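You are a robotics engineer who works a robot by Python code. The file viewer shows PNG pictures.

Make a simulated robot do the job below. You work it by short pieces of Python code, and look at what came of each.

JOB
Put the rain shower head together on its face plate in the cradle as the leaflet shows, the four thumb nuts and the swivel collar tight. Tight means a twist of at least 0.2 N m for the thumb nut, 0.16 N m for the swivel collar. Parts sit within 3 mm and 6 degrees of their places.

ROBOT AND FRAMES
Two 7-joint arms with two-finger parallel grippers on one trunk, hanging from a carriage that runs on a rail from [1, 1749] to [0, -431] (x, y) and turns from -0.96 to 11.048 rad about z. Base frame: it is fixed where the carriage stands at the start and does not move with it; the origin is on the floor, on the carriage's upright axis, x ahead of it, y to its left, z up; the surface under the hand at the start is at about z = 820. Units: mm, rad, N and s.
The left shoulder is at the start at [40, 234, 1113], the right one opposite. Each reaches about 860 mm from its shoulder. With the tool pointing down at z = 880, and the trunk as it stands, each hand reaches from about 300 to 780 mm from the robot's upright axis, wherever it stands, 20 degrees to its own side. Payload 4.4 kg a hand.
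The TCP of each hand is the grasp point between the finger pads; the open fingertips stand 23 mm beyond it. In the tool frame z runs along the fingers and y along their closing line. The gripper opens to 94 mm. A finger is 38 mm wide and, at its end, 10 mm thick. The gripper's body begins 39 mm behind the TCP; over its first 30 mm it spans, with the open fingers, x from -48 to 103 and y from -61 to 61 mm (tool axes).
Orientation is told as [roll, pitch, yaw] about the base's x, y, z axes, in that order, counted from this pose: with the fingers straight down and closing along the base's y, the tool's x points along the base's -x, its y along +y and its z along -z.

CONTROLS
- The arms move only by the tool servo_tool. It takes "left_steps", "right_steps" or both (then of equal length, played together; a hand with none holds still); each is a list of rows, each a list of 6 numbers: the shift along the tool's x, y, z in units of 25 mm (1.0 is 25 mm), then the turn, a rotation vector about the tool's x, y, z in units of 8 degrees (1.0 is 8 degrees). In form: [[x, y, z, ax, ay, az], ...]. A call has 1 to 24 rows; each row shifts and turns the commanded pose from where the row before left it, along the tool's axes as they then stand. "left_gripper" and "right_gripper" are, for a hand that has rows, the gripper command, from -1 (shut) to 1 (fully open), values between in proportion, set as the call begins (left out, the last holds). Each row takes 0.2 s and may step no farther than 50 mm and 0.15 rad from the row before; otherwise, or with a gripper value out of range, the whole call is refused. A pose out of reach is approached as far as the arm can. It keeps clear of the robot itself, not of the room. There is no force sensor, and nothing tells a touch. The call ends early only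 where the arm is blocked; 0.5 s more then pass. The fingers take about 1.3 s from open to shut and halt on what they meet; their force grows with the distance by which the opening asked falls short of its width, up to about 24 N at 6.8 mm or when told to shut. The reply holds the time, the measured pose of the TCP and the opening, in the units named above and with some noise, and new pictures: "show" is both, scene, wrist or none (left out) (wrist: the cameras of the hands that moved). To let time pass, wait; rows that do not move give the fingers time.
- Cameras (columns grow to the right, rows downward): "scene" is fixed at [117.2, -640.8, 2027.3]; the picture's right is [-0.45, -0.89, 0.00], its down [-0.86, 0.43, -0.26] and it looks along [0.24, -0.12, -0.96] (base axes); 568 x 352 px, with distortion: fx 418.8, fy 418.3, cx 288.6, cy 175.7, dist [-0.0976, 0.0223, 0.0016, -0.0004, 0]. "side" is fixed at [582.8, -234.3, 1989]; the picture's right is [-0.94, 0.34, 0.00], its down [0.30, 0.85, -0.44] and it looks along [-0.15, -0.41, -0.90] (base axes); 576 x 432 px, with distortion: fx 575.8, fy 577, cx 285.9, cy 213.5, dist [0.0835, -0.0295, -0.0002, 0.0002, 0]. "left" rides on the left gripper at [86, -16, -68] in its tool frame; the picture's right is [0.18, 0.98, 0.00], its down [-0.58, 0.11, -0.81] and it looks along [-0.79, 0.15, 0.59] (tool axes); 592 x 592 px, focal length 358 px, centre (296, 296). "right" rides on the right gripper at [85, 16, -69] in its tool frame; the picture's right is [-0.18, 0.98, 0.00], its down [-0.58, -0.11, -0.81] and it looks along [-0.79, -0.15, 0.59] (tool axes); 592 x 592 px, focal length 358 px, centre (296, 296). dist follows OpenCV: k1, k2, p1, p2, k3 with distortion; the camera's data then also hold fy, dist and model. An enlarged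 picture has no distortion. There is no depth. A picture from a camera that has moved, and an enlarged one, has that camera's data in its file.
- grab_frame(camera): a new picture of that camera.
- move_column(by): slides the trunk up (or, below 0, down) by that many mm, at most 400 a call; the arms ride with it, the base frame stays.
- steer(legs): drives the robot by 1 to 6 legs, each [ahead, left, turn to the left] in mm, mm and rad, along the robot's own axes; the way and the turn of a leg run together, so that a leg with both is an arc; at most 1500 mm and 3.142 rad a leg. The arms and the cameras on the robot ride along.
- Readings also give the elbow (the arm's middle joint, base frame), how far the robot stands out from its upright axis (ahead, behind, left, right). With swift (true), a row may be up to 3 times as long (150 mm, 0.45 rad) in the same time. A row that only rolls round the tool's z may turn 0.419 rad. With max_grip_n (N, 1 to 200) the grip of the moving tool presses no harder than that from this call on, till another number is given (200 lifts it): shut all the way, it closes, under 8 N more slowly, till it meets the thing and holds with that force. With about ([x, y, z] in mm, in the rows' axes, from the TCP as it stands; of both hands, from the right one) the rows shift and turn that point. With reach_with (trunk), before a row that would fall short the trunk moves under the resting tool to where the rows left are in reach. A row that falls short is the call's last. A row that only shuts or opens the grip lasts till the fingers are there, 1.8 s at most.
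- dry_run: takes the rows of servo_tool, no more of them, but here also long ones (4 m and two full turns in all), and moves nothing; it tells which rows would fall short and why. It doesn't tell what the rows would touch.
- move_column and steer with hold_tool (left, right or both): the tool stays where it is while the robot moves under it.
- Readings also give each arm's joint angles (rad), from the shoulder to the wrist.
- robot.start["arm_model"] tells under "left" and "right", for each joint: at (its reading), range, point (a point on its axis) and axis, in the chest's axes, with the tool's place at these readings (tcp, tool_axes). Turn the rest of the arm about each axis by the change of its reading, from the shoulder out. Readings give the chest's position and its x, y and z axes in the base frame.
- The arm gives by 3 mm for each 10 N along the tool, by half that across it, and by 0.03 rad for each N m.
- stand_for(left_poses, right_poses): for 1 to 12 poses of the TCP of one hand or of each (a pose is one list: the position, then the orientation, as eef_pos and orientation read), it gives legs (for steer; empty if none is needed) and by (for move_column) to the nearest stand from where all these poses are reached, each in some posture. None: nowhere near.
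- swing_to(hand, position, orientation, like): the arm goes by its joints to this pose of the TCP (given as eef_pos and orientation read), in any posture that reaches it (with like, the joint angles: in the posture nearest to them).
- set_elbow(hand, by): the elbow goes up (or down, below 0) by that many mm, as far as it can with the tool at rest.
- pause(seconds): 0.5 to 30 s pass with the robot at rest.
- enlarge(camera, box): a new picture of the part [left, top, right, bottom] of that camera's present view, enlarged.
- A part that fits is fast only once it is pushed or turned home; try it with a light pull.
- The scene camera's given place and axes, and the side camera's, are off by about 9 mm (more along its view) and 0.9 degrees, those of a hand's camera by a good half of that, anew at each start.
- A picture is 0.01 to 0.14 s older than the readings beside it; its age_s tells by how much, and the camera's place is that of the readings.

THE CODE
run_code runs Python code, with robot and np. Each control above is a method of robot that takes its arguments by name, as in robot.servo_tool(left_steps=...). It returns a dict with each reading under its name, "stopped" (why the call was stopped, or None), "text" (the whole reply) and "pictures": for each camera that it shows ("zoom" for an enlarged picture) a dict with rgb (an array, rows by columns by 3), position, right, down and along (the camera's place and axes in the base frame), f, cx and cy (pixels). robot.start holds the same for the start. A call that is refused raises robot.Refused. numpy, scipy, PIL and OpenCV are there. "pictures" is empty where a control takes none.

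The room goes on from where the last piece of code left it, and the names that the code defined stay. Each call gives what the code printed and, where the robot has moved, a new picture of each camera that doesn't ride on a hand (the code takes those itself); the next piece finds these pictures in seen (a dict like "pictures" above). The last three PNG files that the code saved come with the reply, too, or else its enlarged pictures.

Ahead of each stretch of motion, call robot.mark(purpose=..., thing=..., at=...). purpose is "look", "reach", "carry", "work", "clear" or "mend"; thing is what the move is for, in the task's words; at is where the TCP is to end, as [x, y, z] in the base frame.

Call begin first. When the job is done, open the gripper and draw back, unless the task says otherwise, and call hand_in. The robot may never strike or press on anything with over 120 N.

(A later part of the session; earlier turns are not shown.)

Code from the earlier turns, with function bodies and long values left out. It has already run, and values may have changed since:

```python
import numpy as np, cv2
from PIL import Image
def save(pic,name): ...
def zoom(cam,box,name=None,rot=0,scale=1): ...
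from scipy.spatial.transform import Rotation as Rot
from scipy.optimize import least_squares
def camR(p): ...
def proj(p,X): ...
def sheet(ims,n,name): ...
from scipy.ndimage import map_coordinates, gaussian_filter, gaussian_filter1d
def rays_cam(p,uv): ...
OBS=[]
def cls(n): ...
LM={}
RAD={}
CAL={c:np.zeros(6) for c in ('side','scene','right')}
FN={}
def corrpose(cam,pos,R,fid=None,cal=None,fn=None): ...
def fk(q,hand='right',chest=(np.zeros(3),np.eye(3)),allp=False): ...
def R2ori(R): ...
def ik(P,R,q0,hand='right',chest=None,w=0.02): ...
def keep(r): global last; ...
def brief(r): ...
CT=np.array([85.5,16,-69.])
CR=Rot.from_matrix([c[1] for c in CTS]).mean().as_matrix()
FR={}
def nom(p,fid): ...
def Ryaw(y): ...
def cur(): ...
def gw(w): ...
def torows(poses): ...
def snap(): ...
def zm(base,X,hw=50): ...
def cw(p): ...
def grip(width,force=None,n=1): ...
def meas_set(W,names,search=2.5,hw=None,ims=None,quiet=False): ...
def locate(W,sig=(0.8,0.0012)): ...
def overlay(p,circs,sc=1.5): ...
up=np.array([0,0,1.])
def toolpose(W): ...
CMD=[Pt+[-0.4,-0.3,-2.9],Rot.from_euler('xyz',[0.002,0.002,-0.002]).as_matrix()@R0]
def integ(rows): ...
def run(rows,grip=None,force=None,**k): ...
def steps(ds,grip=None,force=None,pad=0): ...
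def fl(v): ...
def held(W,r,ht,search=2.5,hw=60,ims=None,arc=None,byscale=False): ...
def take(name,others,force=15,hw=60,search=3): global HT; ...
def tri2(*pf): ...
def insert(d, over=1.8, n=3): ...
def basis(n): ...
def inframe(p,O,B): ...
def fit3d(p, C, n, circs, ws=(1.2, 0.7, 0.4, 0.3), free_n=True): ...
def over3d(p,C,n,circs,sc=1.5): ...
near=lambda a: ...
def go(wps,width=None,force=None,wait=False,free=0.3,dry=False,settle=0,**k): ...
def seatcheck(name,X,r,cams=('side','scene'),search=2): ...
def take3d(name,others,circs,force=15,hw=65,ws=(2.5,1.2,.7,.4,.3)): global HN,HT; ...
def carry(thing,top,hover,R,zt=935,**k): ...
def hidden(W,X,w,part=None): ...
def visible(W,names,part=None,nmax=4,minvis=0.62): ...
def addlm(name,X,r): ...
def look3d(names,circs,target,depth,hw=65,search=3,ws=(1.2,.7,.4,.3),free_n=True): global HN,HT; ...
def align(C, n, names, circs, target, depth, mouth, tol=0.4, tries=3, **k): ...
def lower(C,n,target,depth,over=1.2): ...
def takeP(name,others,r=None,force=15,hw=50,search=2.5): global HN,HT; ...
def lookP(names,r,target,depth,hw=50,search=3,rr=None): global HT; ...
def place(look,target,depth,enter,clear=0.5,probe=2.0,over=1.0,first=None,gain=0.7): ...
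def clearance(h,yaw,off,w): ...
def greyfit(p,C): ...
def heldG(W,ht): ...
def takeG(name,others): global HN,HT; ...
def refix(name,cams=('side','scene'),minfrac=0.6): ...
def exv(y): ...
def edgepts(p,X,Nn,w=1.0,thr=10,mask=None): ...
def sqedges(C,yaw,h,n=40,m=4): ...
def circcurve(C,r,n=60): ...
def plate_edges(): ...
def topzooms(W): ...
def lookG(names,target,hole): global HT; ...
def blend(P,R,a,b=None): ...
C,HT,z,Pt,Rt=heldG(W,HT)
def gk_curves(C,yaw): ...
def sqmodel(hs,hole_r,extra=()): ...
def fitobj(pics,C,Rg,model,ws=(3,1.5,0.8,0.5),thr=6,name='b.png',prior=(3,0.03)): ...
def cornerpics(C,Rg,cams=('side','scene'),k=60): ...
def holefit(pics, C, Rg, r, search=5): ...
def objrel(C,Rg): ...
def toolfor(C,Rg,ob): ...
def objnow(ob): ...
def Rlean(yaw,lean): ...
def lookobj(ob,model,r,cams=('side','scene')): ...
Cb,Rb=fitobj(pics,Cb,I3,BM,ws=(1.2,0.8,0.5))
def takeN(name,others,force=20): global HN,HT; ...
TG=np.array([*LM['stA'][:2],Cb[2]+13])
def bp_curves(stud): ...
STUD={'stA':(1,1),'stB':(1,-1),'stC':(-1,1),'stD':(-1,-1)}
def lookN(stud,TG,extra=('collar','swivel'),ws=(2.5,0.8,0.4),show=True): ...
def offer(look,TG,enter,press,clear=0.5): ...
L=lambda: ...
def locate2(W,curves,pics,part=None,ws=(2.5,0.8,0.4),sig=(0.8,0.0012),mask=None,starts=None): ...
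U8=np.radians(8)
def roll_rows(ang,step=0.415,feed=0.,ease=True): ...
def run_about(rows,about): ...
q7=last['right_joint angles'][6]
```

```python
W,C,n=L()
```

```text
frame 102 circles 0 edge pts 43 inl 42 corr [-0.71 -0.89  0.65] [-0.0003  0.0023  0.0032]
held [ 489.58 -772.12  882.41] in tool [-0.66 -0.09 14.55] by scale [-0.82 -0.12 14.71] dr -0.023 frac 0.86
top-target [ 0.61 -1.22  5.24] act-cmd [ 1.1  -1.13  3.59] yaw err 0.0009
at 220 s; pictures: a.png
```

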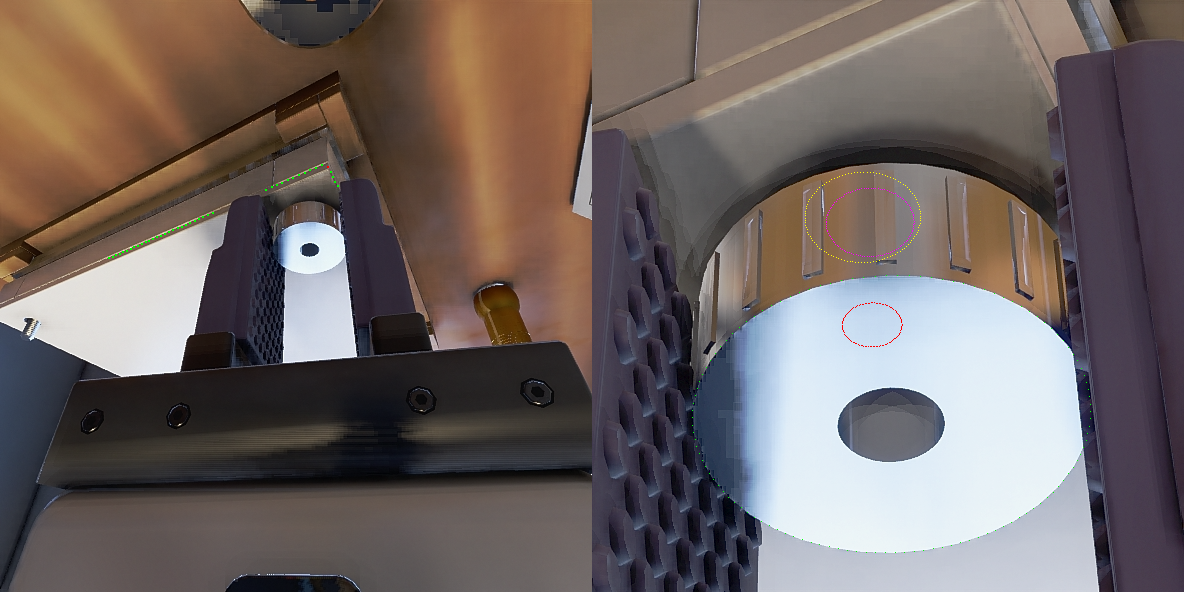

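```python
def locate_axis(W,curves,pics,part,ht,axis,sig=(0.9,0.0012),ws=((2.0,0.8,0.4),(1.2,0.7,0.4),(0.7,0.4,0.4))):
    # the hand's pose from edges, given that the point ht (tool frame) lies on an upright axis
    fid=W['fid']; ob=[o for o in OBS if o['cam']=='right' and o['fid']==fid]
    X=np.vstack([c[0] for c in curves]); Nn=np.vstack([c[1] for c in curves])
    rob=lambda t,s=2.: np.sign(t)*s*np.sqrt(np.log1p((t/s)**2))
    Rc=CR@Rot.from_rotvec(CAL['right'][3:]).as_matrix(); hc=Rc.T@(ht-(CT+CR@CAL['right'][:3]))
    def base(e):
        pos,R=corrpose('right',W['position'],camR(W),fid,fn={fid:e}); out=list(((pos+R@hc)[:2]-axis[:2])/0.15)
        for o in ob:
            v=LM[o['name']]-pos; out+=list(rob(np.r_[np.cross(v,R@o['d'])/o['sig'],(np.linalg.norm(v)*o['rho']-RAD[cls(o['name'])])/max(o['sig'],0.06)],4))
        return np.r_[out,e[:3]/sig[0],e[3:]/sig[1]]
    xs=[1,1,1,.002,.002,.002]; e0=least_squares(base,np.zeros(6),x_scale=xs).x
    def solve(e,ws):
        for w in ws:
            FN[fid]=e; vis=~hidden(W,X,FR[fid]['w'],part); data=[]; used=np.zeros(len(X),bool)
            for p in pics:
                ok,uv,_=edgepts(cw(p),X,Nn,w,mask=vis&~used); used|=ok
                if ok.any(): data.append((rays_cam(p,uv[ok]),X[ok],Nn[ok]))
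            if not data: return -1e9,e,np.zeros(0),np.zeros((0,3))
            D=np.vstack([d[0] for d in data]); Xs=np.vstack([d[1] for d in data]); Ns=np.vstack([d[2] for d in data])
            def edge_res(e):
                pos,R=corrpose('right',W['position'],camR(W),fid,fn={fid:e}); d=D@R.T; P=pos+d*((Xs[:,2]-pos[2])/d[:,2])[:,None]
                return ((P-Xs)*Ns).sum(1)
            wt=1/(0.2*np.maximum(1,np.linalg.norm(Xs-W['position'],axis=1)/120)**2)
            s=least_squares(lambda e: np.r_[rob(edge_res(e)*wt,max(1.2,w*2)),base(e)],e,x_scale=xs); e=s.x
        r=edge_res(e); return (np.abs(r)<0.2).sum()-0.5*(s.fun[len(r):]**2).sum(),e,r,Xs
    cands=[solve(e0,w) for w in ws]+[solve(e0+[0,0,dz,0,0,0],(0.7,0.4,0.4)) for dz in(-1.4,1.4)]
    sc,e,r,Xs=max(cands,key=lambda c:c[0]); FN[fid]=e
    print('frame',fid,'circles',len(ob),'edge pts',len(r),'inl',(np.abs(r)<0.2).sum(),'corr',e[:3].round(2),e[3:].round(4))
    im=W['rgb'].copy()
    for (u,v),ok in zip(proj(cw(W),Xs),np.abs(r)<0.2):
        if 0<=u<591 and 0<=v<591: im[int(v):int(v)+2,int(u):int(u)+2]=(0,255,0) if ok else (255,0,0)
    return im
def outer_curves(W):
    cam=cw(W)['position']; cur_=[sqedges(Cb,0.0,94.87,n=90,m=1.5)]
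    X,Nn=sqedges(Cb-[0,0,20],0.0,94.87,n=60,m=1.5); k=((cam-X)*Nn).sum(1)>8
    if k.any(): cur_.append((X[k],Nn[k]))
    return cur_
def nutheight(stud,extra=('collar','swivel'),r=12.53,hw=55,W=None):
    global HT
    W=W or snap(); Pt,Rt=toolpose(W); S_=LM[stud]
    Ch,ht,z,Pt,Rt=held(W,r,HT,hw=hw,byscale=True); ht=ht; part=([ht[0]-r-1,-r-1,ht[2]],[ht[0]+r+1,r+1,ht[2]+13])
    v=visible(W,list(extra),part,minvis=0.7)
    if v: meas_set(W,v,quiet=True)
    im=locate_axis(W,outer_curves(W),topzooms(W),part,ht,S_); Pt,Rt=toolpose(W); Ch=Pt+Rt@ht; HT=ht
    print('TOP over back plate',round(Ch[2]-Cb[2],2),'act-cmd',(Pt-CMD[0]).round(2),'yaw act-cmd',round(float(Rot.from_matrix(Rt@CMD[1].T).as_rotvec()[2]),4))
    sheet([im,overlay(cw(z),[(Ch,r)],1)],2,'a.png'); return W,Ch
W,C=nutheight('stA')
```

```text
held [ 490.22 -771.08  881.64] in tool [-0.65 -0.09 14.55] by scale [-0.92 -0.13 14.81] dr -0.038 frac 0.88
frame 103 circles 0 edge pts 88 inl 79 corr [-0.99  0.42 -0.41] [0.0005 0.0007 0.0011]
TOP over back plate 16.8 act-cmd [0.76 0.31 2.41] yaw act-cmd -0.0013
at 220 s; pictures: a.png
```

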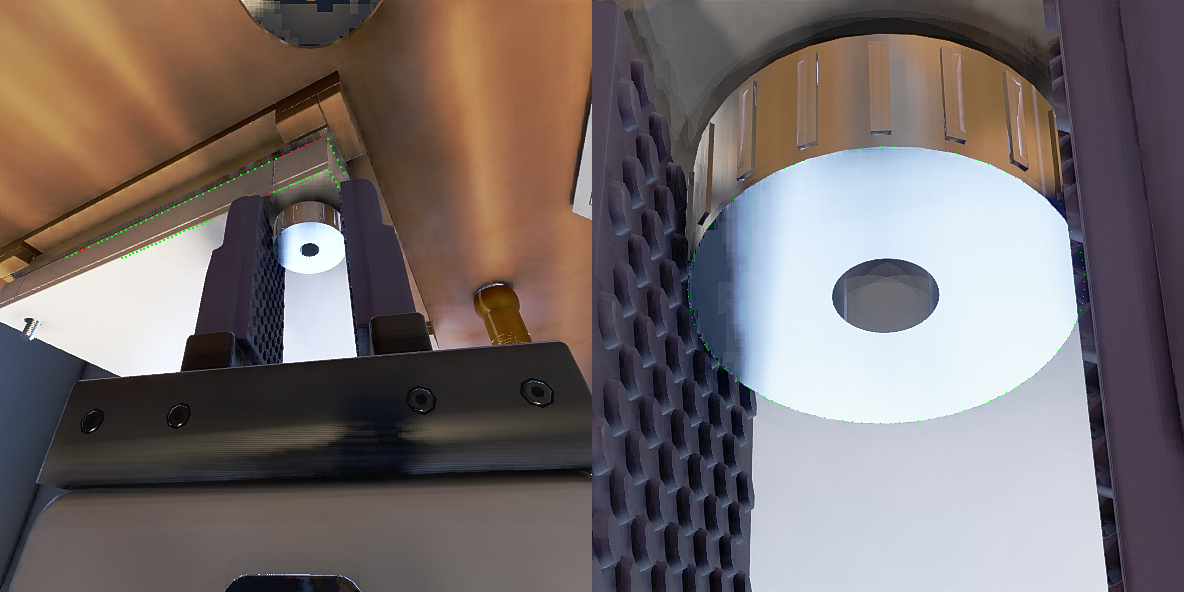

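```python
def rewind(width=34,dz=0.,to=-2.8):
    q7=last['right_joint angles'][6]
    r=run([[0.]*6]+roll_rows(to-q7,feed=-dz)+[[0.]*6],gw(width)); print('rewound: q7',r['right_joint angles'][6],'w',r['right_grip_width'],'t',r['time'])
steps([[0.4,0.2,2.0]])
rewind()
W,C=nutheight('stA'); print(HT)
```

```text
steps: meas-cmd [0.9 0.2 0.8] w 23.4 t 221.0
rewound: q7 -2.806 w 33.6 t 224.8
held [ 489.33 -769.68  879.69] in tool [-1.5   0.31 14.81] by scale [-1.58  0.3  14.89] dr -0.012 frac 0.93
frame 104 circles 0 edge pts 86 inl 72 corr [-0.16 -1.29  0.63] [-0.0019 -0.0002 -0.0025]
TOP over back plate 16.14 act-cmd [ 0.95  0.47 -0.18] yaw act-cmd 0.0004
[-1.5804  0.2971 14.895 ]
at 225 s; pictures: scene, side, a.png
```

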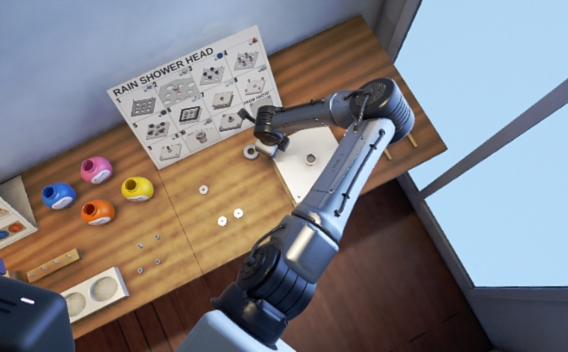

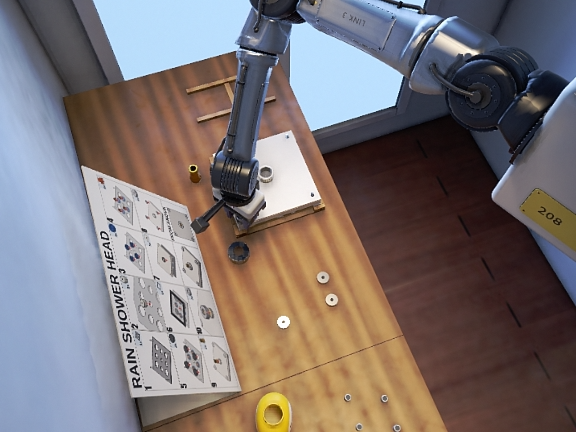

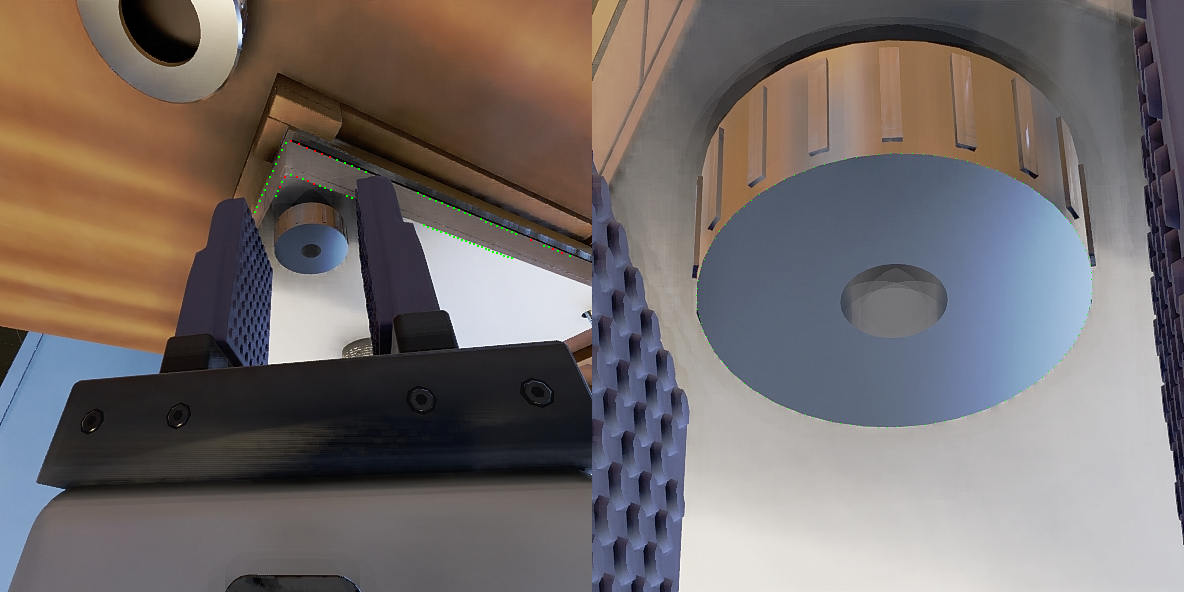

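```python
def stroke(stud,force=18,to=2.8,feed=0.9,r=12.53,hw=55,depth=14.7):
    global HT
    d=CMD[1]@np.array([HT[0]*0.75,HT[1]*0.75,np.clip((HT[2]-depth)*0.7,-1.5,1.5)])
    rows=torows([tuple(CMD),(CMD[0]+d,CMD[1])]) if np.linalg.norm(d)>0.5 else []
    if rows: run(rows)
    grip(None,force)
    W=snap(); Ch,ht,z,Pt,Rt=held(W,r,np.array([HT[0]*0.3,0,HT[2]-(d@CMD[1][:,2] if rows else 0)]),hw=hw,byscale=True); HT=ht
    q0=np.array(last['right_joint angles']); y0=Rot.from_matrix(cur()[1]@CMD[1].T).as_rotvec()[2]
    rr=run_about(roll_rows(to-q0[6],feed=feed)+[[0.]*6],[ht[0],ht[1],0])
    y1=Rot.from_matrix(cur()[1]@CMD[1].T).as_rotvec()[2]
    print('STROKE q7',q0[6],'->',rr['right_joint angles'][6],'yaw lag',round(y0,4),'->',round(y1,4),'w',rr['right_grip_width'],'t',rr['time'],'stopped',rr['stopped'])
    return rr
hs=[C[2]-Cb[2]]
for i in range(2):
    rr=stroke('stA')
    if rr['stopped']: break
    rewind(); W,C=nutheight('stA'); hs.append(C[2]-Cb[2])
print(np.round(hs,2))
```

```text
grip 23.8 [490.3, -768.9, 894.1] 226.2
held [ 489.09 -769.65  879.34] in tool [-1.37 -0.12 14.76] by scale [-1.24 -0.11 14.63] dr 0.02 frac 0.82
STROKE q7 -2.805 -> 2.794 yaw lag 0.0048 -> -0.0024 w 23.7 t 229.7 stopped None
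rewound: q7 -2.801 w 33.7 t 234.0
held [ 489.21 -770.12  878.37] in tool [ 0.39  0.02 14.62] by scale [ 0.27 -0.   14.74] dr -0.017 frac 0.94
frame 106 circles 0 edge pts 97 inl 90 corr [-0.01 -0.93  1.12] [-0.0018 -0.0003 -0.0021]
TOP over back plate 15.25 act-cmd [ 1.11 -0.67 -0.17] yaw act-cmd -0.0013
grip 24.4 [489.0, -770.4, 893.0] 235.1
held [ 489.1  -770.21  878.26] in tool [ 0.22 -0.13 14.74] by scale [ 0.24 -0.13 14.73] dr 0.002 frac 0.83
STROKE q7 -2.801 -> 2.796 yaw lag 0.0038 -> 0.0016 w 24.4 t 238.7 stopped None
rewound: q7 -2.794 w 34.4 t 242.7
held [ 488.75 -770.48  878.27] in tool [-0.83  1.12 14.73] by scale [-1.41  1.04 15.29] dr -0.083 frac 0.89
frame 108 circles 0 edge pts 91 inl 89 corr [ 0.84 -0.38  0.87] [-0.0013 -0.0005 -0.0018]
TOP over back plate 14.42 act-cmd [1.7  1.11 0.45] yaw act-cmd 0.0
[16.14 15.25 14.42]
at 243 s; pictures: scene, side, a.png
```

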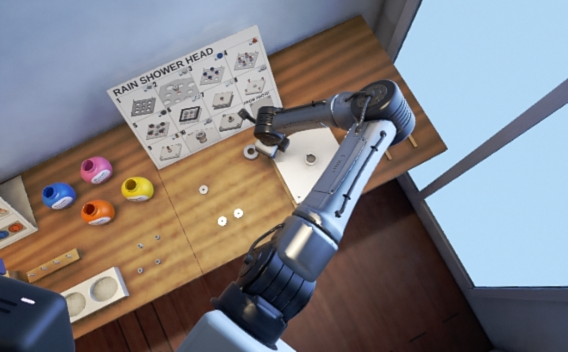

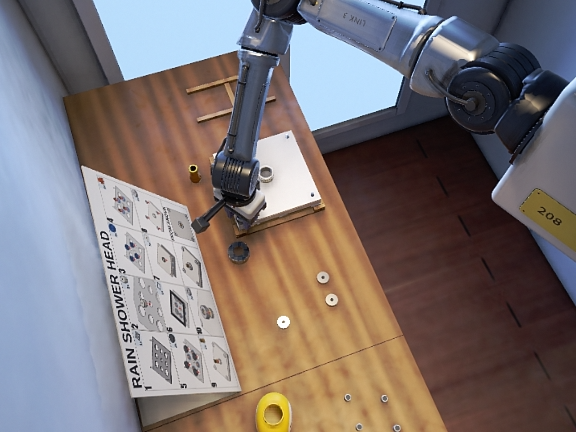

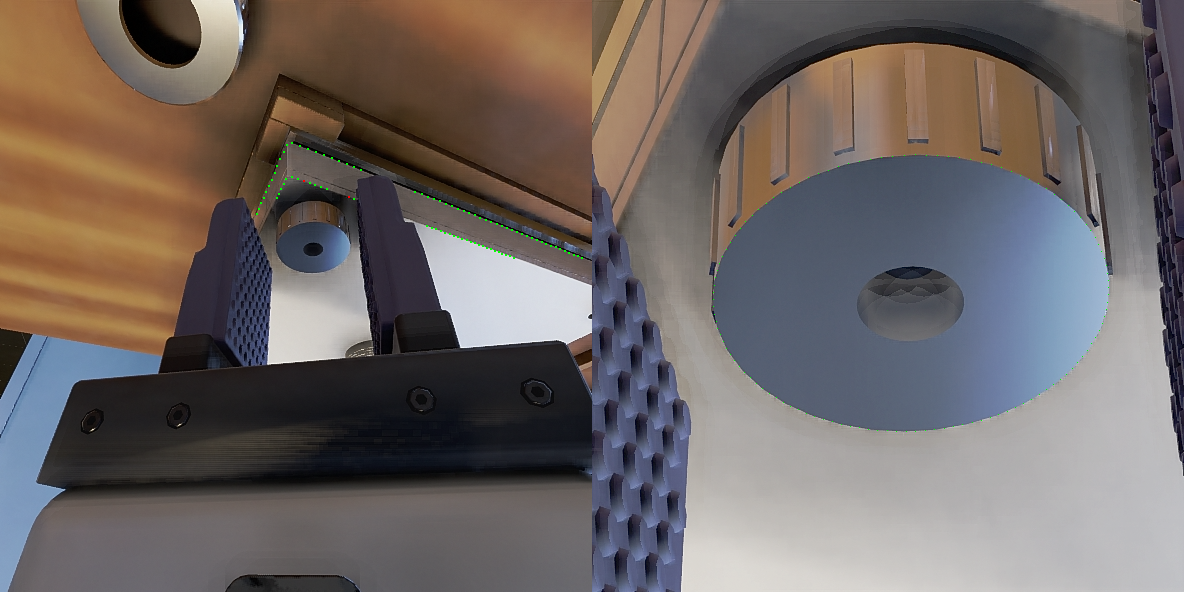

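```python
def unwrap_side(z,Ch,Rt,r,h0=1.5,h1=8.5,amax=60):
    # the near side of a held round part, unrolled in the tool's frame
    a=np.radians(np.arange(-amax,amax,0.25)); h=np.linspace(h0,h1,40)
    P=Ch+(r*np.cos(a)[None,:,None]*Rt[:,0]+r*np.sin(a)[None,:,None]*Rt[:,1])+h[:,None,None]*Rt[:,2]
    uv=proj(z,P).astype(np.float32); return cv2.remap(z['rgb'],uv[...,0]-.5,uv[...,1]-.5,cv2.INTER_LINEAR)
def ribphase(u,N=20):
    g=np.abs(np.diff(cv2.GaussianBlur(u.astype(np.float32).mean(2),(0,0),1),axis=1)).mean(0); g=g/(gaussian_filter1d(g,60)+1e-3); g-=g.mean()
    a=np.radians(np.arange(len(g))*0.25); c=(g*np.hanning(len(g))*np.exp(1j*N*a)).sum(); return np.degrees(np.angle(c))/N,abs(c)/len(g)
STRIPS=[]
def stroke(stud,force=18,to=2.8,feed=0.9,r=12.53,hw=55,depth=14.7,N=20,regrip=True,step=0.415):
    global HT
    if regrip:
        d=np.array([HT[0]*0.75,HT[1]*0.75,np.clip((HT[2]-depth)*0.7,-1.5,1.5)])
        if np.linalg.norm(d)>0.7: run(torows([tuple(CMD),(CMD[0]+CMD[1]@d,CMD[1])])); HT=HT-d
        grip(None,force); HT[1]=0
    W=snap(); Ch,ht,z,Pt,Rt=held(W,r,HT,hw=hw,byscale=True); HT=ht; u0=unwrap_side(cw(z),Ch,Rt,r+0.2)
    q0=np.array(last['right_joint angles']); y0=Rot.from_matrix(cur()[1]@CMD[1].T).as_rotvec()[2]
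    rr=run_about(roll_rows(to-q0[6],feed=feed,step=step)+[[0.]*6],[ht[0],ht[1],0])
    y1=Rot.from_matrix(cur()[1]@CMD[1].T).as_rotvec()[2]
    W=snap(); Ch,ht,z,Pt,Rt=held(W,r,HT,hw=hw,byscale=True); u1=unwrap_side(cw(z),Ch,Rt,r+0.2)
    p0,p1=ribphase(u0,N),ribphase(u1,N); slip=(p1[0]-p0[0]+180/N)%(360/N)-180/N
    STRIPS.extend([u0,u1,np.zeros_like(u0)[:6]]); Image.fromarray(np.vstack(STRIPS[-18:])).resize((960,2*sum(len(s) for s in STRIPS[-18:]))).save('ribs.png')
    print('STROKE q7',q0[6],'->',rr['right_joint angles'][6],'yaw lag',round(y0,4),'->',round(y1,4),'rib slip deg',round(slip,1),np.round([p0[1],p1[1]],2),'w',rr['right_grip_width'],'t',rr['time'],'stopped',rr['stopped'])
    return rr,slip,y1-y0
for i in range(2):
    rr,slip,lag=stroke('stA')
    if rr['stopped'] or abs(slip)>2 or lag>0.006: break
    rewind(); W,C=nutheight('stA'); hs.append(C[2]-Cb[2])
print(np.round(hs,2))
```

```text
grip 23.6 [488.9, -770.8, 894.5] 244.3
held [ 489.12 -770.6   879.62] in tool [ 0.28 -0.08 14.88] by scale [-0.15 -0.14 15.3 ] dr -0.062 frac 0.78
held [ 488.13 -770.54  876.7 ] in tool [-0.66 -0.15 15.3 ] by scale [-0.49 -0.12 15.13] dr 0.024 frac 0.81
STROKE q7 -2.794 -> 2.794 yaw lag 0.0018 -> -0.0024 rib slip deg -3.9 [0.22 0.18] w 23.9 t 247.7 stopped None
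[16.14 15.25 14.42]
at 248 s; pictures: scene, side, ribs.png
```

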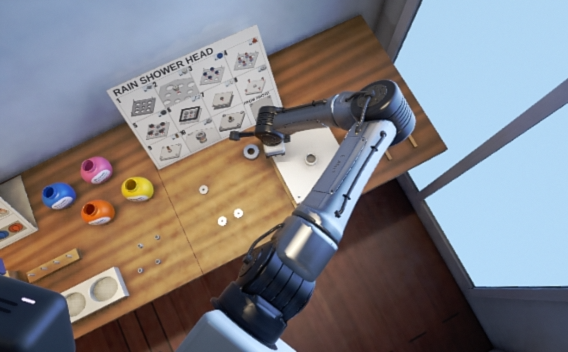

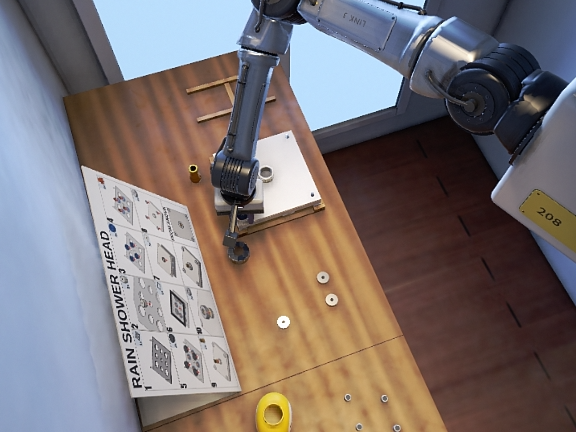

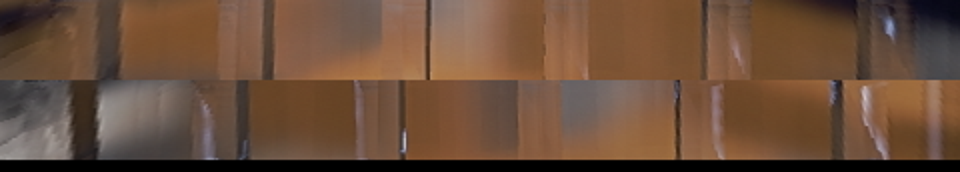

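```python
rewind(); W,C=nutheight('stA'); hs.append(C[2]-Cb[2])
rr,slip,lag=stroke('stA',N=18)
W,C=nutheight('stA'); print(np.round(hs,2))
```

```text
rewound: q7 -2.791 w 33.8 t 251.8
held [ 487.35 -770.93  875.6 ] in tool [-0.06 -0.71 15.3 ] by scale [ 0.77 -0.59 14.49] dr 0.12 frac 0.96
frame 111 circles 0 edge pts 93 inl 67 corr [ 0.95 -0.54  1.31] [-0.0022 -0.0001 -0.0034]
TOP over back plate 13.62 act-cmd [ 1.2  -0.18  0.16] yaw act-cmd -0.0016
grip 23.8 [487.8, -770.1, 892.6] 253.3
held [ 488.52 -769.72  877.96] in tool [ 0.85  0.02 14.63] by scale [-0.04 -0.1  15.5 ] dr -0.127 frac 0.81
held [ 488.26 -774.3   874.  ] in tool [-3.38 -0.49 15.5 ] by scale [-0.71 -0.13 12.98] dr 0.381 frac 0.79
STROKE q7 -2.791 -> 2.787 yaw lag 0.0038 -> 0.0036 rib slip deg -4.4 [0.23 0.19] w 24.1 t 256.9 stopped None
held [ 488.26 -774.31  874.  ] in tool [-3.39 -0.49 15.5 ] by scale [-0.74 -0.13 13.01] dr 0.377 frac 0.78
frame 114 circles 0 edge pts 75 inl 74 corr [-0.36  0.92  0.49] [-0.0003  0.0006  0.0009]
TOP over back plate 12.87 act-cmd [ 1.69  0.55 -1.33] yaw act-cmd 0.0046
[16.14 15.25 14.42 13.62]
at 257 s; pictures: scene, side, ribs.png, a.png
```

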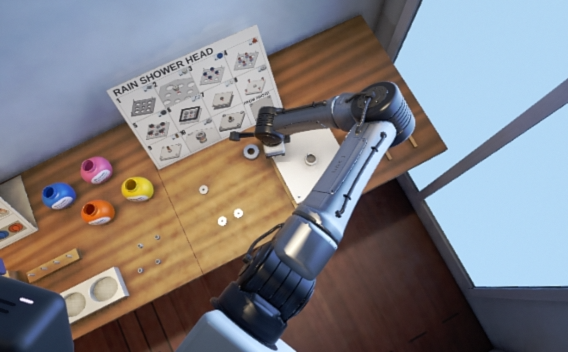

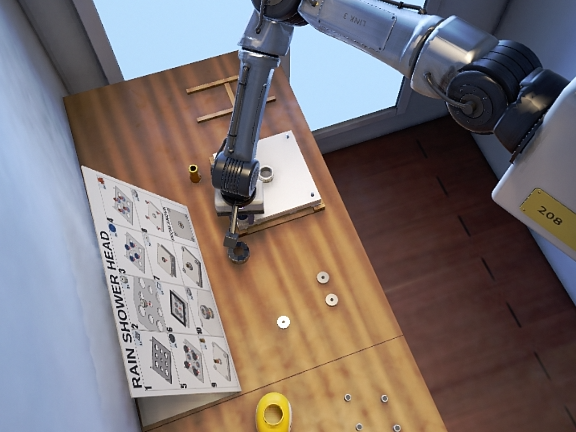

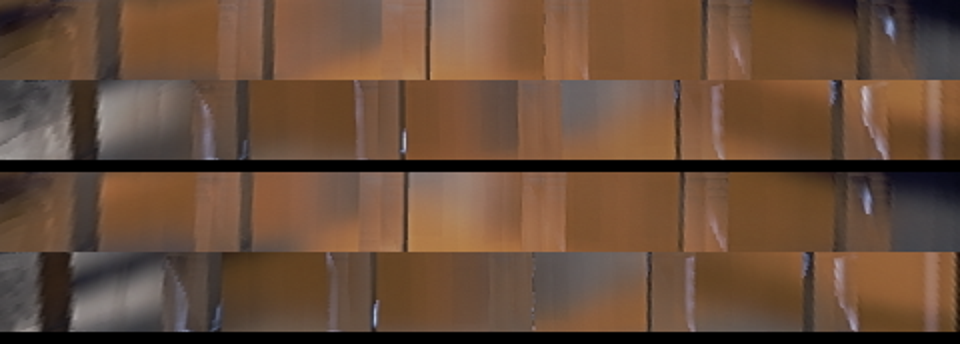

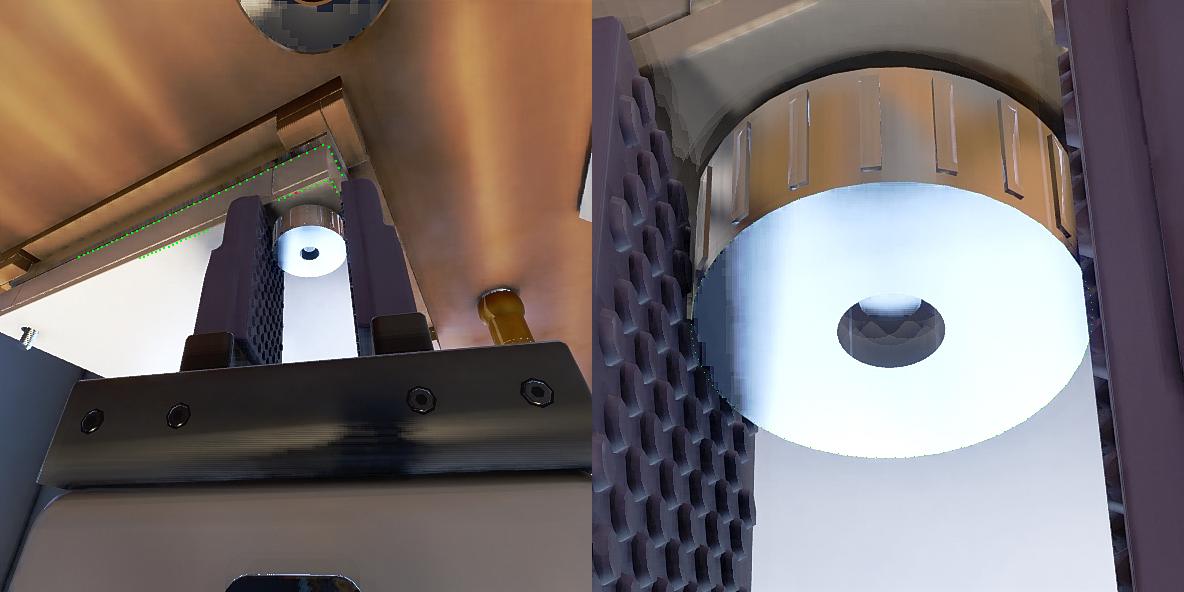

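```python
def yawlag():
    return round(float(Rot.from_matrix(cur()[1]@CMD[1].T).as_rotvec()[2]),4)
def state(tag,stud='stA',N=18):
    W,C=nutheight(stud); Pt,Rt=toolpose(W); z=cw(zm(W,C,55)); u=unwrap_side(z,C,Rt,12.73); ph=ribphase(u,N)
    yaw=R2ori(Rt)[2]; print(tag,'q',last['right_joint angles'],'lag',yawlag(),'rib phase',np.round(ph,2),'yaw',round(yaw,4),'nut angle mod 20',round((np.degrees(yaw)-ph[0])%20,1),'w',last['right_grip_width'])
    return W,C
state('before')
grip(None,200)
state('full grip')
run_about([[0,0,0,0,0,0.04/U8]]*4+[[0.]*6]*2,[HT[0],HT[1],0])
W,C=state('twisted')
```

```text
held [ 489.34 -771.87  876.49] in tool [-0.74 -0.14 13.01] by scale [-0.66 -0.13 12.93] dr 0.012 frac 0.83
frame 115 circles 0 edge pts 75 inl 74 corr [-0.37  0.85  0.41] [-0.0002  0.0006  0.0009]
TOP over back plate 12.86 act-cmd [ 1.68  0.48 -1.42] yaw act-cmd 0.0046
before q [0.211, 1.491, -1.004, 1.862, 1.192, -0.855, 2.787] lag 0.0036 rib phase [4.22 0.2 ] yaw -1.8551 nut angle mod 20 9.5 w 24.1
grip 24.0 [489.7, -771.2, 889.5] 257.5
held [ 489.41 -771.82  876.57] in tool [-0.68 -0.09 12.93] by scale [-0.74 -0.1  12.99] dr -0.009 frac 0.82
frame 116 circles 0 edge pts 75 inl 67 corr [-0.35  0.9   0.44] [-0.0002  0.0001 -0.    ]
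TOP over back plate 12.81 act-cmd [ 1.66  0.57 -1.41] yaw act-cmd 0.0036
full grip q [0.211, 1.491, -1.004, 1.862, 1.19, -0.855, 2.789] lag 0.0036 rib phase [3.98 0.2 ] yaw -1.856 nut angle mod 20 9.7 w 24.0
held [ 489.39 -771.8   876.52] in tool [-0.48 -0.07 12.99] by scale [-0.44 -0.06 12.95] dr 0.005 frac 0.85
frame 117 circles 0 edge pts 53 inl 51 corr [-0.21  0.7   1.14] [ 0.001  -0.0004 -0.0008]
TOP over back plate 13.43 act-cmd [ 1.58  0.44 -0.82] yaw act-cmd -0.0002
twisted q [0.206, 1.489, -0.997, 1.866, 1.18, -0.862, 2.962] lag 0.0007 rib phase [-5.06  0.19] yaw -2.0198 nut angle mod 20 9.3 w 24.0
at 259 s; pictures: scene, side, a.png
```

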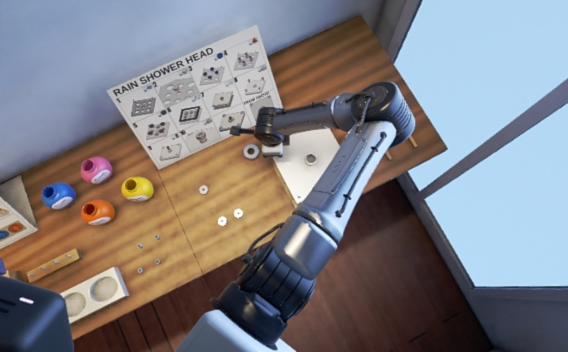

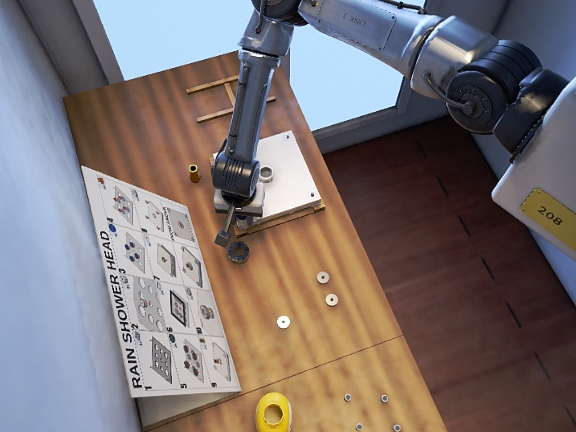

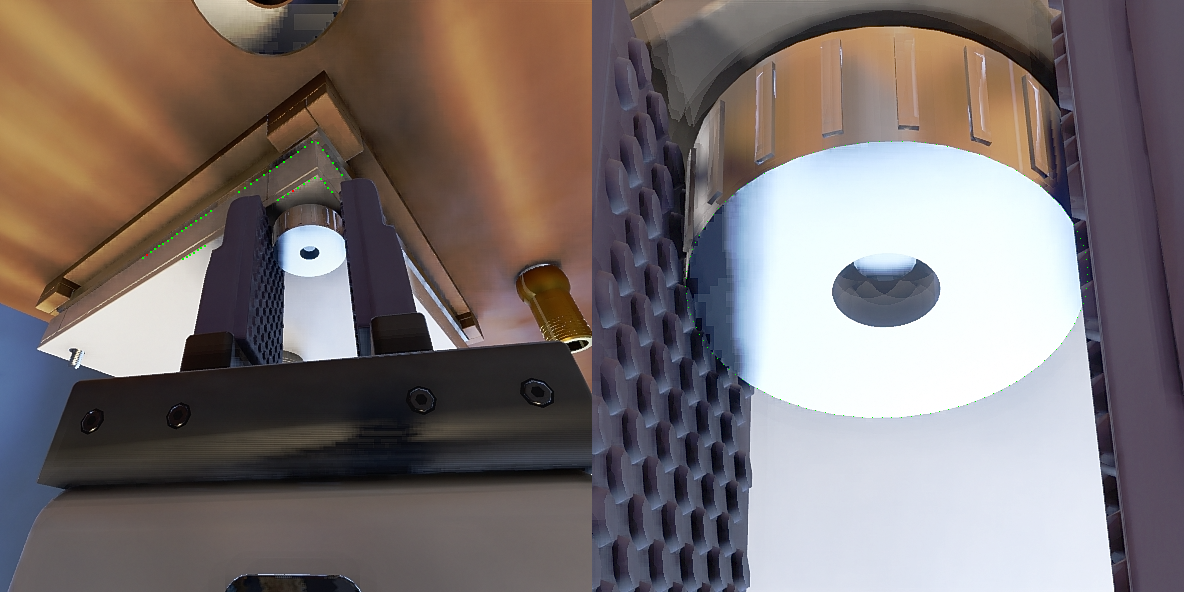

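```python
robot.mark(purpose='clear',thing='thumb nut',at=fl(CMD[0]+[0,0,40]))
q_b=np.array(last['right_joint angles']); Wb=W; Zb=[nom(zoom('right',b),W['fid']) for b in([20,200,180,360],[420,160,580,320])]
grip(36,n=2)
Wa=snap(); Za=[nom(zoom('right',b),Wa['fid']) for b in([20,200,180,360],[420,160,580,320])]
print(np.array(last['right_joint angles'])-q_b,yawlag())
W,C=state('open')
```

```text
grip 35.8 [487.8, -769.1, 890.2] 259.8
[ 0.     0.     0.002 -0.004  0.012 -0.002 -0.011] -0.0014
held [ 488.44 -770.06  877.25] in tool [-0.51  1.03 12.95] by scale [-0.43  1.04 12.88] dr 0.011 frac 1.0
frame 119 circles 0 edge pts 52 inl 44 corr [ 0.66 -0.99  0.47] [ 0.0006 -0.0012 -0.0012]
TOP over back plate 13.52 act-cmd [ 0.67  0.94 -0.8 ] yaw act-cmd -0.0026
open q [0.206, 1.489, -0.995, 1.862, 1.192, -0.864, 2.951] lag -0.0014 rib phase [-4.54  0.2 ] yaw -2.0222 nut angle mod 20 8.7 w 35.8
at 260 s; pictures: scene, side, a.png
```

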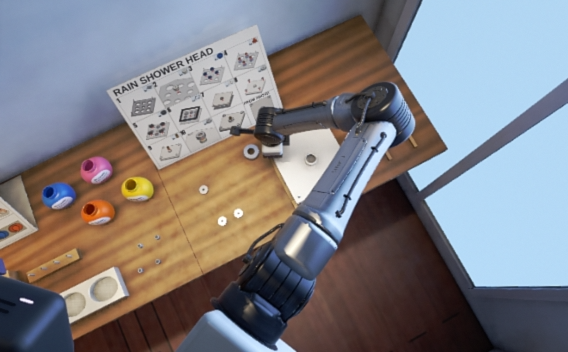

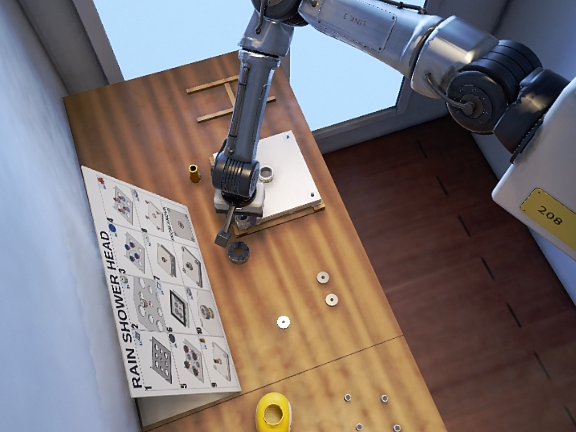

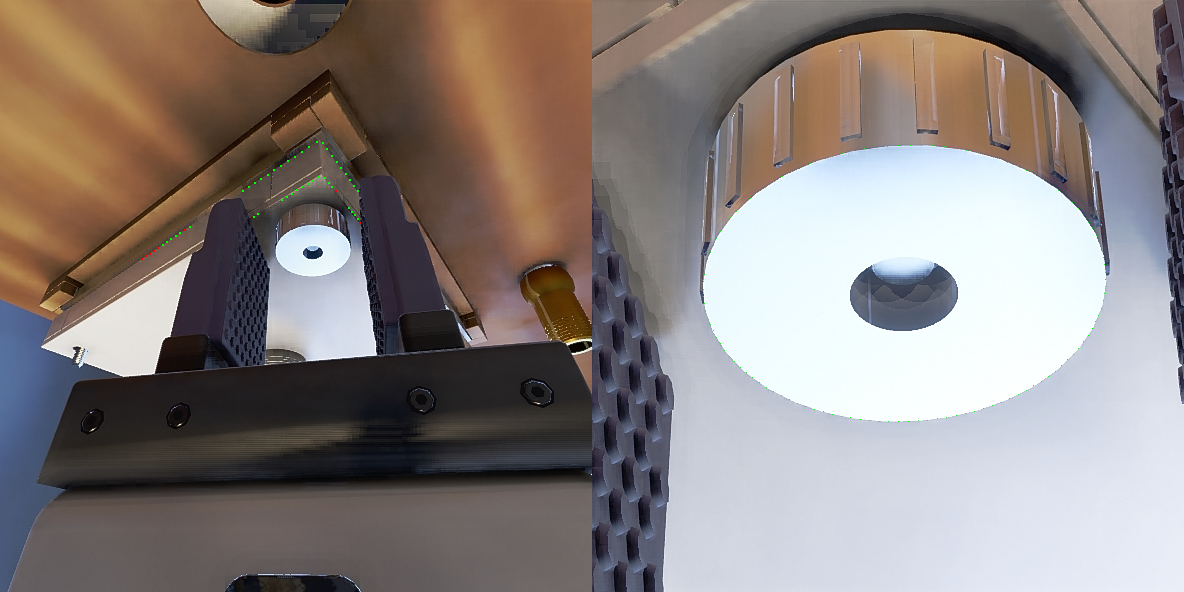

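```python
addlm('m1',[*LM['stA'][:2],Cb[2]+12.9],12.53)
def yaw_now(): return R2ori(CMD[1])[2]
def turn_for(P,q7t):
    # the yaw change that leaves joint 7 at q7t over P
    ch=(np.array(last['chest position']),np.array(last['chest axes']).T); q=np.array(last['right_joint angles']); q7=q[6]; q[6]=0
    Ra=fk(q,'right',ch)[1]; q2,e,er=ik(np.array(P,float),Ra,q,chest=ch)
    return q7+q2[6]-q7t,q2
def hop(P,dyaw,zt,width=None,settle=2,**k):
    P=np.array(P,float); P0=CMD[0].copy(); y0=yaw_now(); pts=[np.array([P0[0],P0[1],zt]),np.array([P[0],P[1],zt]),P]
    l=np.array([np.linalg.norm(a-b) for a,b in zip(pts,[P0]+pts[:2])])*[0.8,1,0.6]; f=np.cumsum(l)/l.sum()
    return go([(p,Ryaw(y0+dyaw*t)) for p,t in zip(pts,f)],width=width,settle=settle,w=0.147,vend=5,**k)
def fetch_nut(name,stud,q7end=-1.25):
    C=LM[name]; Pn=C+[0,0,14.8]; Ps=LM[stud]+[0,0,25]
    dtot,q2=turn_for(Ps,q7end); print('turn',round(dtot,2),'joints at the stud',q2.round(2))
    robot.mark(purpose='reach',thing='thumb nut',at=fl(Pn))
    hop(Pn,dtot*0.5,935,width=40)
    others=[k for k in NUTS if k!=name]+['collar']
    W=snap(); meas_set(W,[name]+visible(W,others),search=4,quiet=True); locate(W); Pt,Rt=toolpose(W); t=Rt.T@(C-Pt); print('nut in tool',t.round(2)); save(W,'w.png')
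    blend(Pt,Rt,0.7); d=np.array([t[0]*0.8,t[1]*0.8,(t[2]-14.6)*0.8])
    if abs(d[0])>0.6 or abs(d[1])>1.5 or abs(d[2])>1: steps([Rt@d])
    takeN(name,others); NUTS.remove(name)
    TG=np.array([*LM[stud][:2],Cb[2]+12.9])
    dyaw,q2=turn_for(Ps,q7end); R=Ryaw(yaw_now()+dyaw); P=TG-R@HT
    robot.mark(purpose='carry',thing='thumb nut',at=fl(P+[0,0,4]))
    hop(P+[0,0,14.5],dyaw,940,settle=3)
    return TG
NUTS=['n1','n3','n4']; MARKS=['collar','swivel','hubS','m1','stB','stC']
def lookN(stud,TG):
    W=snap(); part=([HT[0]-13,-13,HT[2]],[HT[0]+13,13,HT[2]+13])
    v=visible(W,[k for k in MARKS+NUTS if k!=stud],part,minvis=0.6)
    if v: meas_set(W,v,quiet=True); locate(W)
    im=locate2(W,outer_curves(W),topzooms(W),part,ws=(2,0.8,0.4))
    Ch,ht,z,Pt,Rt=held(W,12.53,HT,hw=55); print(v,'top-target',(Ch-TG).round(2),'act-cmd',(Pt-CMD[0]).round(2))
    S_=LM[stud]; a,b=STUD[stud]
    z=cw(zm(W,Ch-[0,0,16],55)); sheet([im,overlay(z,[(Ch,12.53),(S_,1.95),(S_-[0,0,10],3),(Cb+[79.93*a,79.93*b,0],3.95)],1)],2,'a.png')
    return W,Ch,up
TG=fetch_nut('n4','stD')
L=lambda: lookN('stD',TG)
W,C,n=L()
```

```text
turn 4.38 joints at the stud [ 0.19  1.81 -1.6   1.94  0.91 -0.21  0.18]
20 rows; err [ 0.   0.7 -3. ] [-0.005 -0.001  0.001] t 263.9 w 40.0 q [0.272, 1.121, -1.162, 2.131, 0.686, -1.204, 1.346]
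frame 120 n 1 corr [-0.09  0.71 -0.07] [0.0001 0.     0.0001] maxres 0.9
nut in tool [ 0.18 -1.35 11.71]
steps: meas-cmd [ 1.3 -0.3 -1. ] w 40.0 t 264.4
grip 24.1 [371.3, -595.7, 846.8] 265.6
frame 121 n 1 corr [-0.38 -0.51  0.25] [-0.0001  0.     -0.0001] maxres 0.6
held [ 370.34 -596.51  833.22] in tool [ 0.62 -0.13 13.82] by scale [ 0.31 -0.17 14.12] dr -0.044 frac 0.83
shift [ 0.28 -0.83  0.  ] act-cmd [ 0.85 -0.51 -0.85]
23 rows; err [ 2.1 -0.7  0.2] [-0.001 -0.004 -0.003] t 270.3 w 24.1 q [-0.143, 1.84, -1.349, 1.951, 0.525, -0.136, -1.023]
frame 122 n 1 corr [-0.46  0.    0.28] [0.0001 0.0001 0.0002] maxres 0.6
frame 122 circles 1 edge pts 58 inl 54 corr [-0.64 -0.05  0.3 ] [-0.0001  0.0006 -0.0008]
held [ 330.64 -931.51  892.12] in tool [ 0.68 -0.09 13.82] by scale [ 0.08 -0.17 14.41] dr -0.087 frac 0.69
['stC'] top-target [ 1.52 -0.77 15.05] act-cmd [ 0.82 -0.48  0.48]
at 270 s; pictures: scene, side, w.png, g.png, a.png
```

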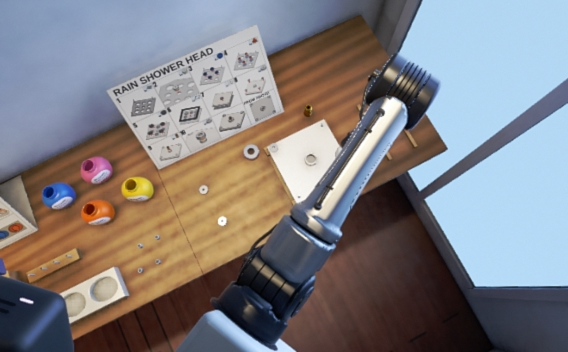

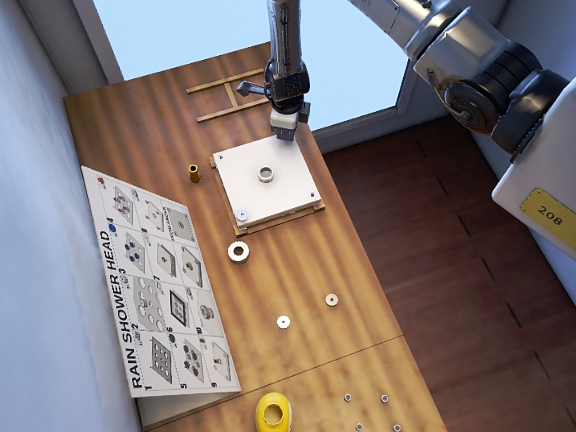

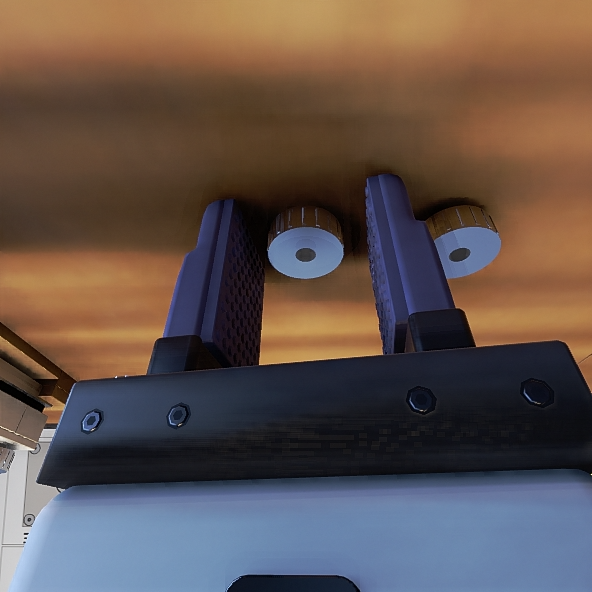

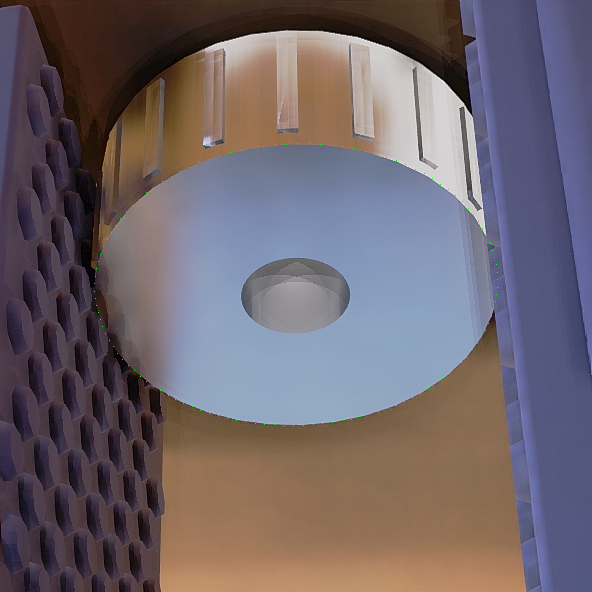

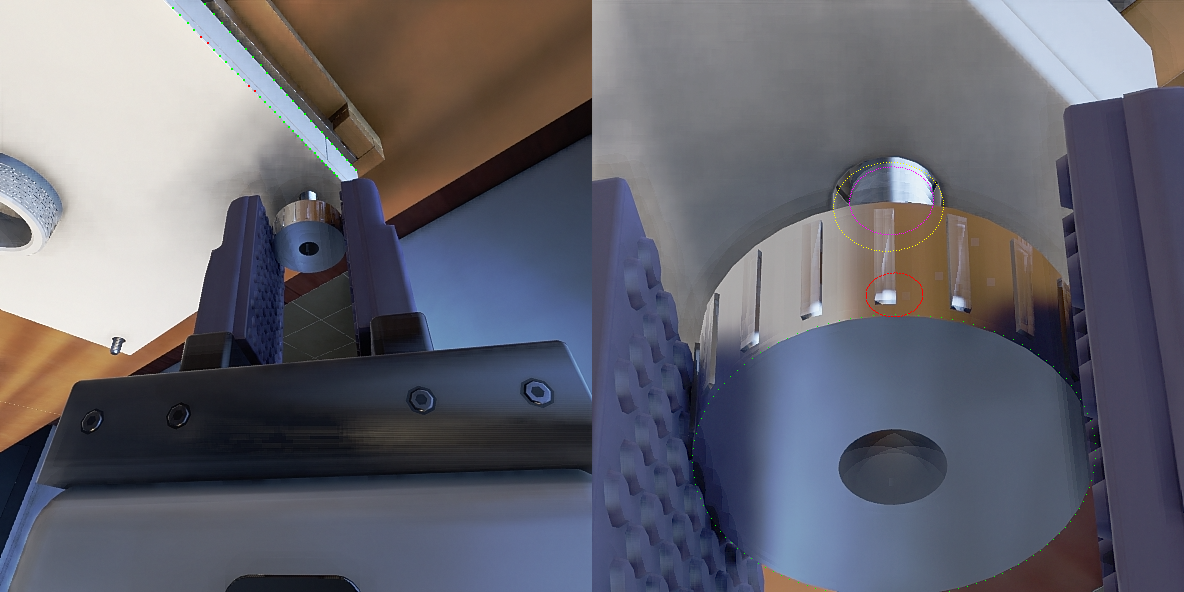

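```python
def cylmask(cam,Cg,prof):
    def m(X):
        ok=np.ones(len(X),bool)
        for dz,r in prof:
            z=Cg[2]+dz; t=(z-cam[2])/(X[:,2]-cam[2]); P=cam+(X-cam)*t[:,None]; ok&=~((t<1)&(np.linalg.norm(P[:,:2]-Cg[:2],axis=1)<r+0.5))
        return ok
    return m
def neararc(C,r,cam,n=72,cs=0.2):
    X,Nn=circcurve(C,r,n); d=(cam-C)*[1,1,0]; k=Nn@d/np.linalg.norm(d)>cs; return X[k],Nn[k]
def all_curves(W,stud=None):
    cam=cw(W)['position']; c=outer_curves(W)+[neararc(Cb,18.0,cam),neararc(Cb+[0,0,16.05],13.9,cam,cs=-2)]
    if stud: a,b=STUD[stud]; c.append(neararc(Cb+[79.93*a,79.93*b,0],3.95,cam,n=48,cs=0.1))
    return c
def morezooms(W,X):
    return [zm(W,X,50)]+topzooms(W)+[nom(zoom('right',b),W['fid']) for b in([0,180,200,380],[400,160,592,352])]
def lookN(stud,TG):
    W=snap(); part=([HT[0]-13,-13,HT[2]],[HT[0]+13,13,HT[2]+13])
    v=visible(W,[k for k in MARKS+NUTS if k not in(stud,'hubS')],part,minvis=0.6)
    if v: meas_set(W,v,quiet=True); locate(W)
    Pt,Rt=toolpose(W); Cg=Pt+Rt@HT; pics=morezooms(W,Cg-[0,0,16])
    im=locate2(W,all_curves(W,stud),pics,None,ws=(2,0.8,0.4),mask=cylmask(cw(W)['position'],Cg,[(0,13),(-5,13),(-10,13)]))
    Ch,ht,z,Pt,Rt=held(W,12.53,HT,hw=55); print(v,'top-target',(Ch-TG).round(2),'act-cmd',(Pt-CMD[0]).round(2))
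    S_=LM[stud]; a,b=STUD[stud]
    sheet([im,overlay(cw(pics[0]),[(Ch,12.53),(S_,1.95),(S_-[0,0,10],3),(Cb+[79.93*a,79.93*b,0],3.95)],1)],2,'a.png')
    return W,Ch,up
W,C,n=L(); print(last['right_elbow'])
```

```text
frame 123 n 1 corr [-0.46  0.    0.28] [0.0001 0.0001 0.0002] maxres 0.6
frame 123 circles 1 edge pts 196 inl 170 corr [-0.97 -0.1  -0.19] [ 0.0014  0.0013 -0.0019]
held [ 330.32 -931.35  891.75] in tool [ 0.68 -0.1  13.82] by scale [ 0.16 -0.18 14.33] dr -0.075 frac 0.72
['stC'] top-target [ 1.2  -0.62 14.69] act-cmd [ 0.5  -0.36  0.12]
[313.0, -946.8, 1395.5]
at 270 s; pictures: a.png
```

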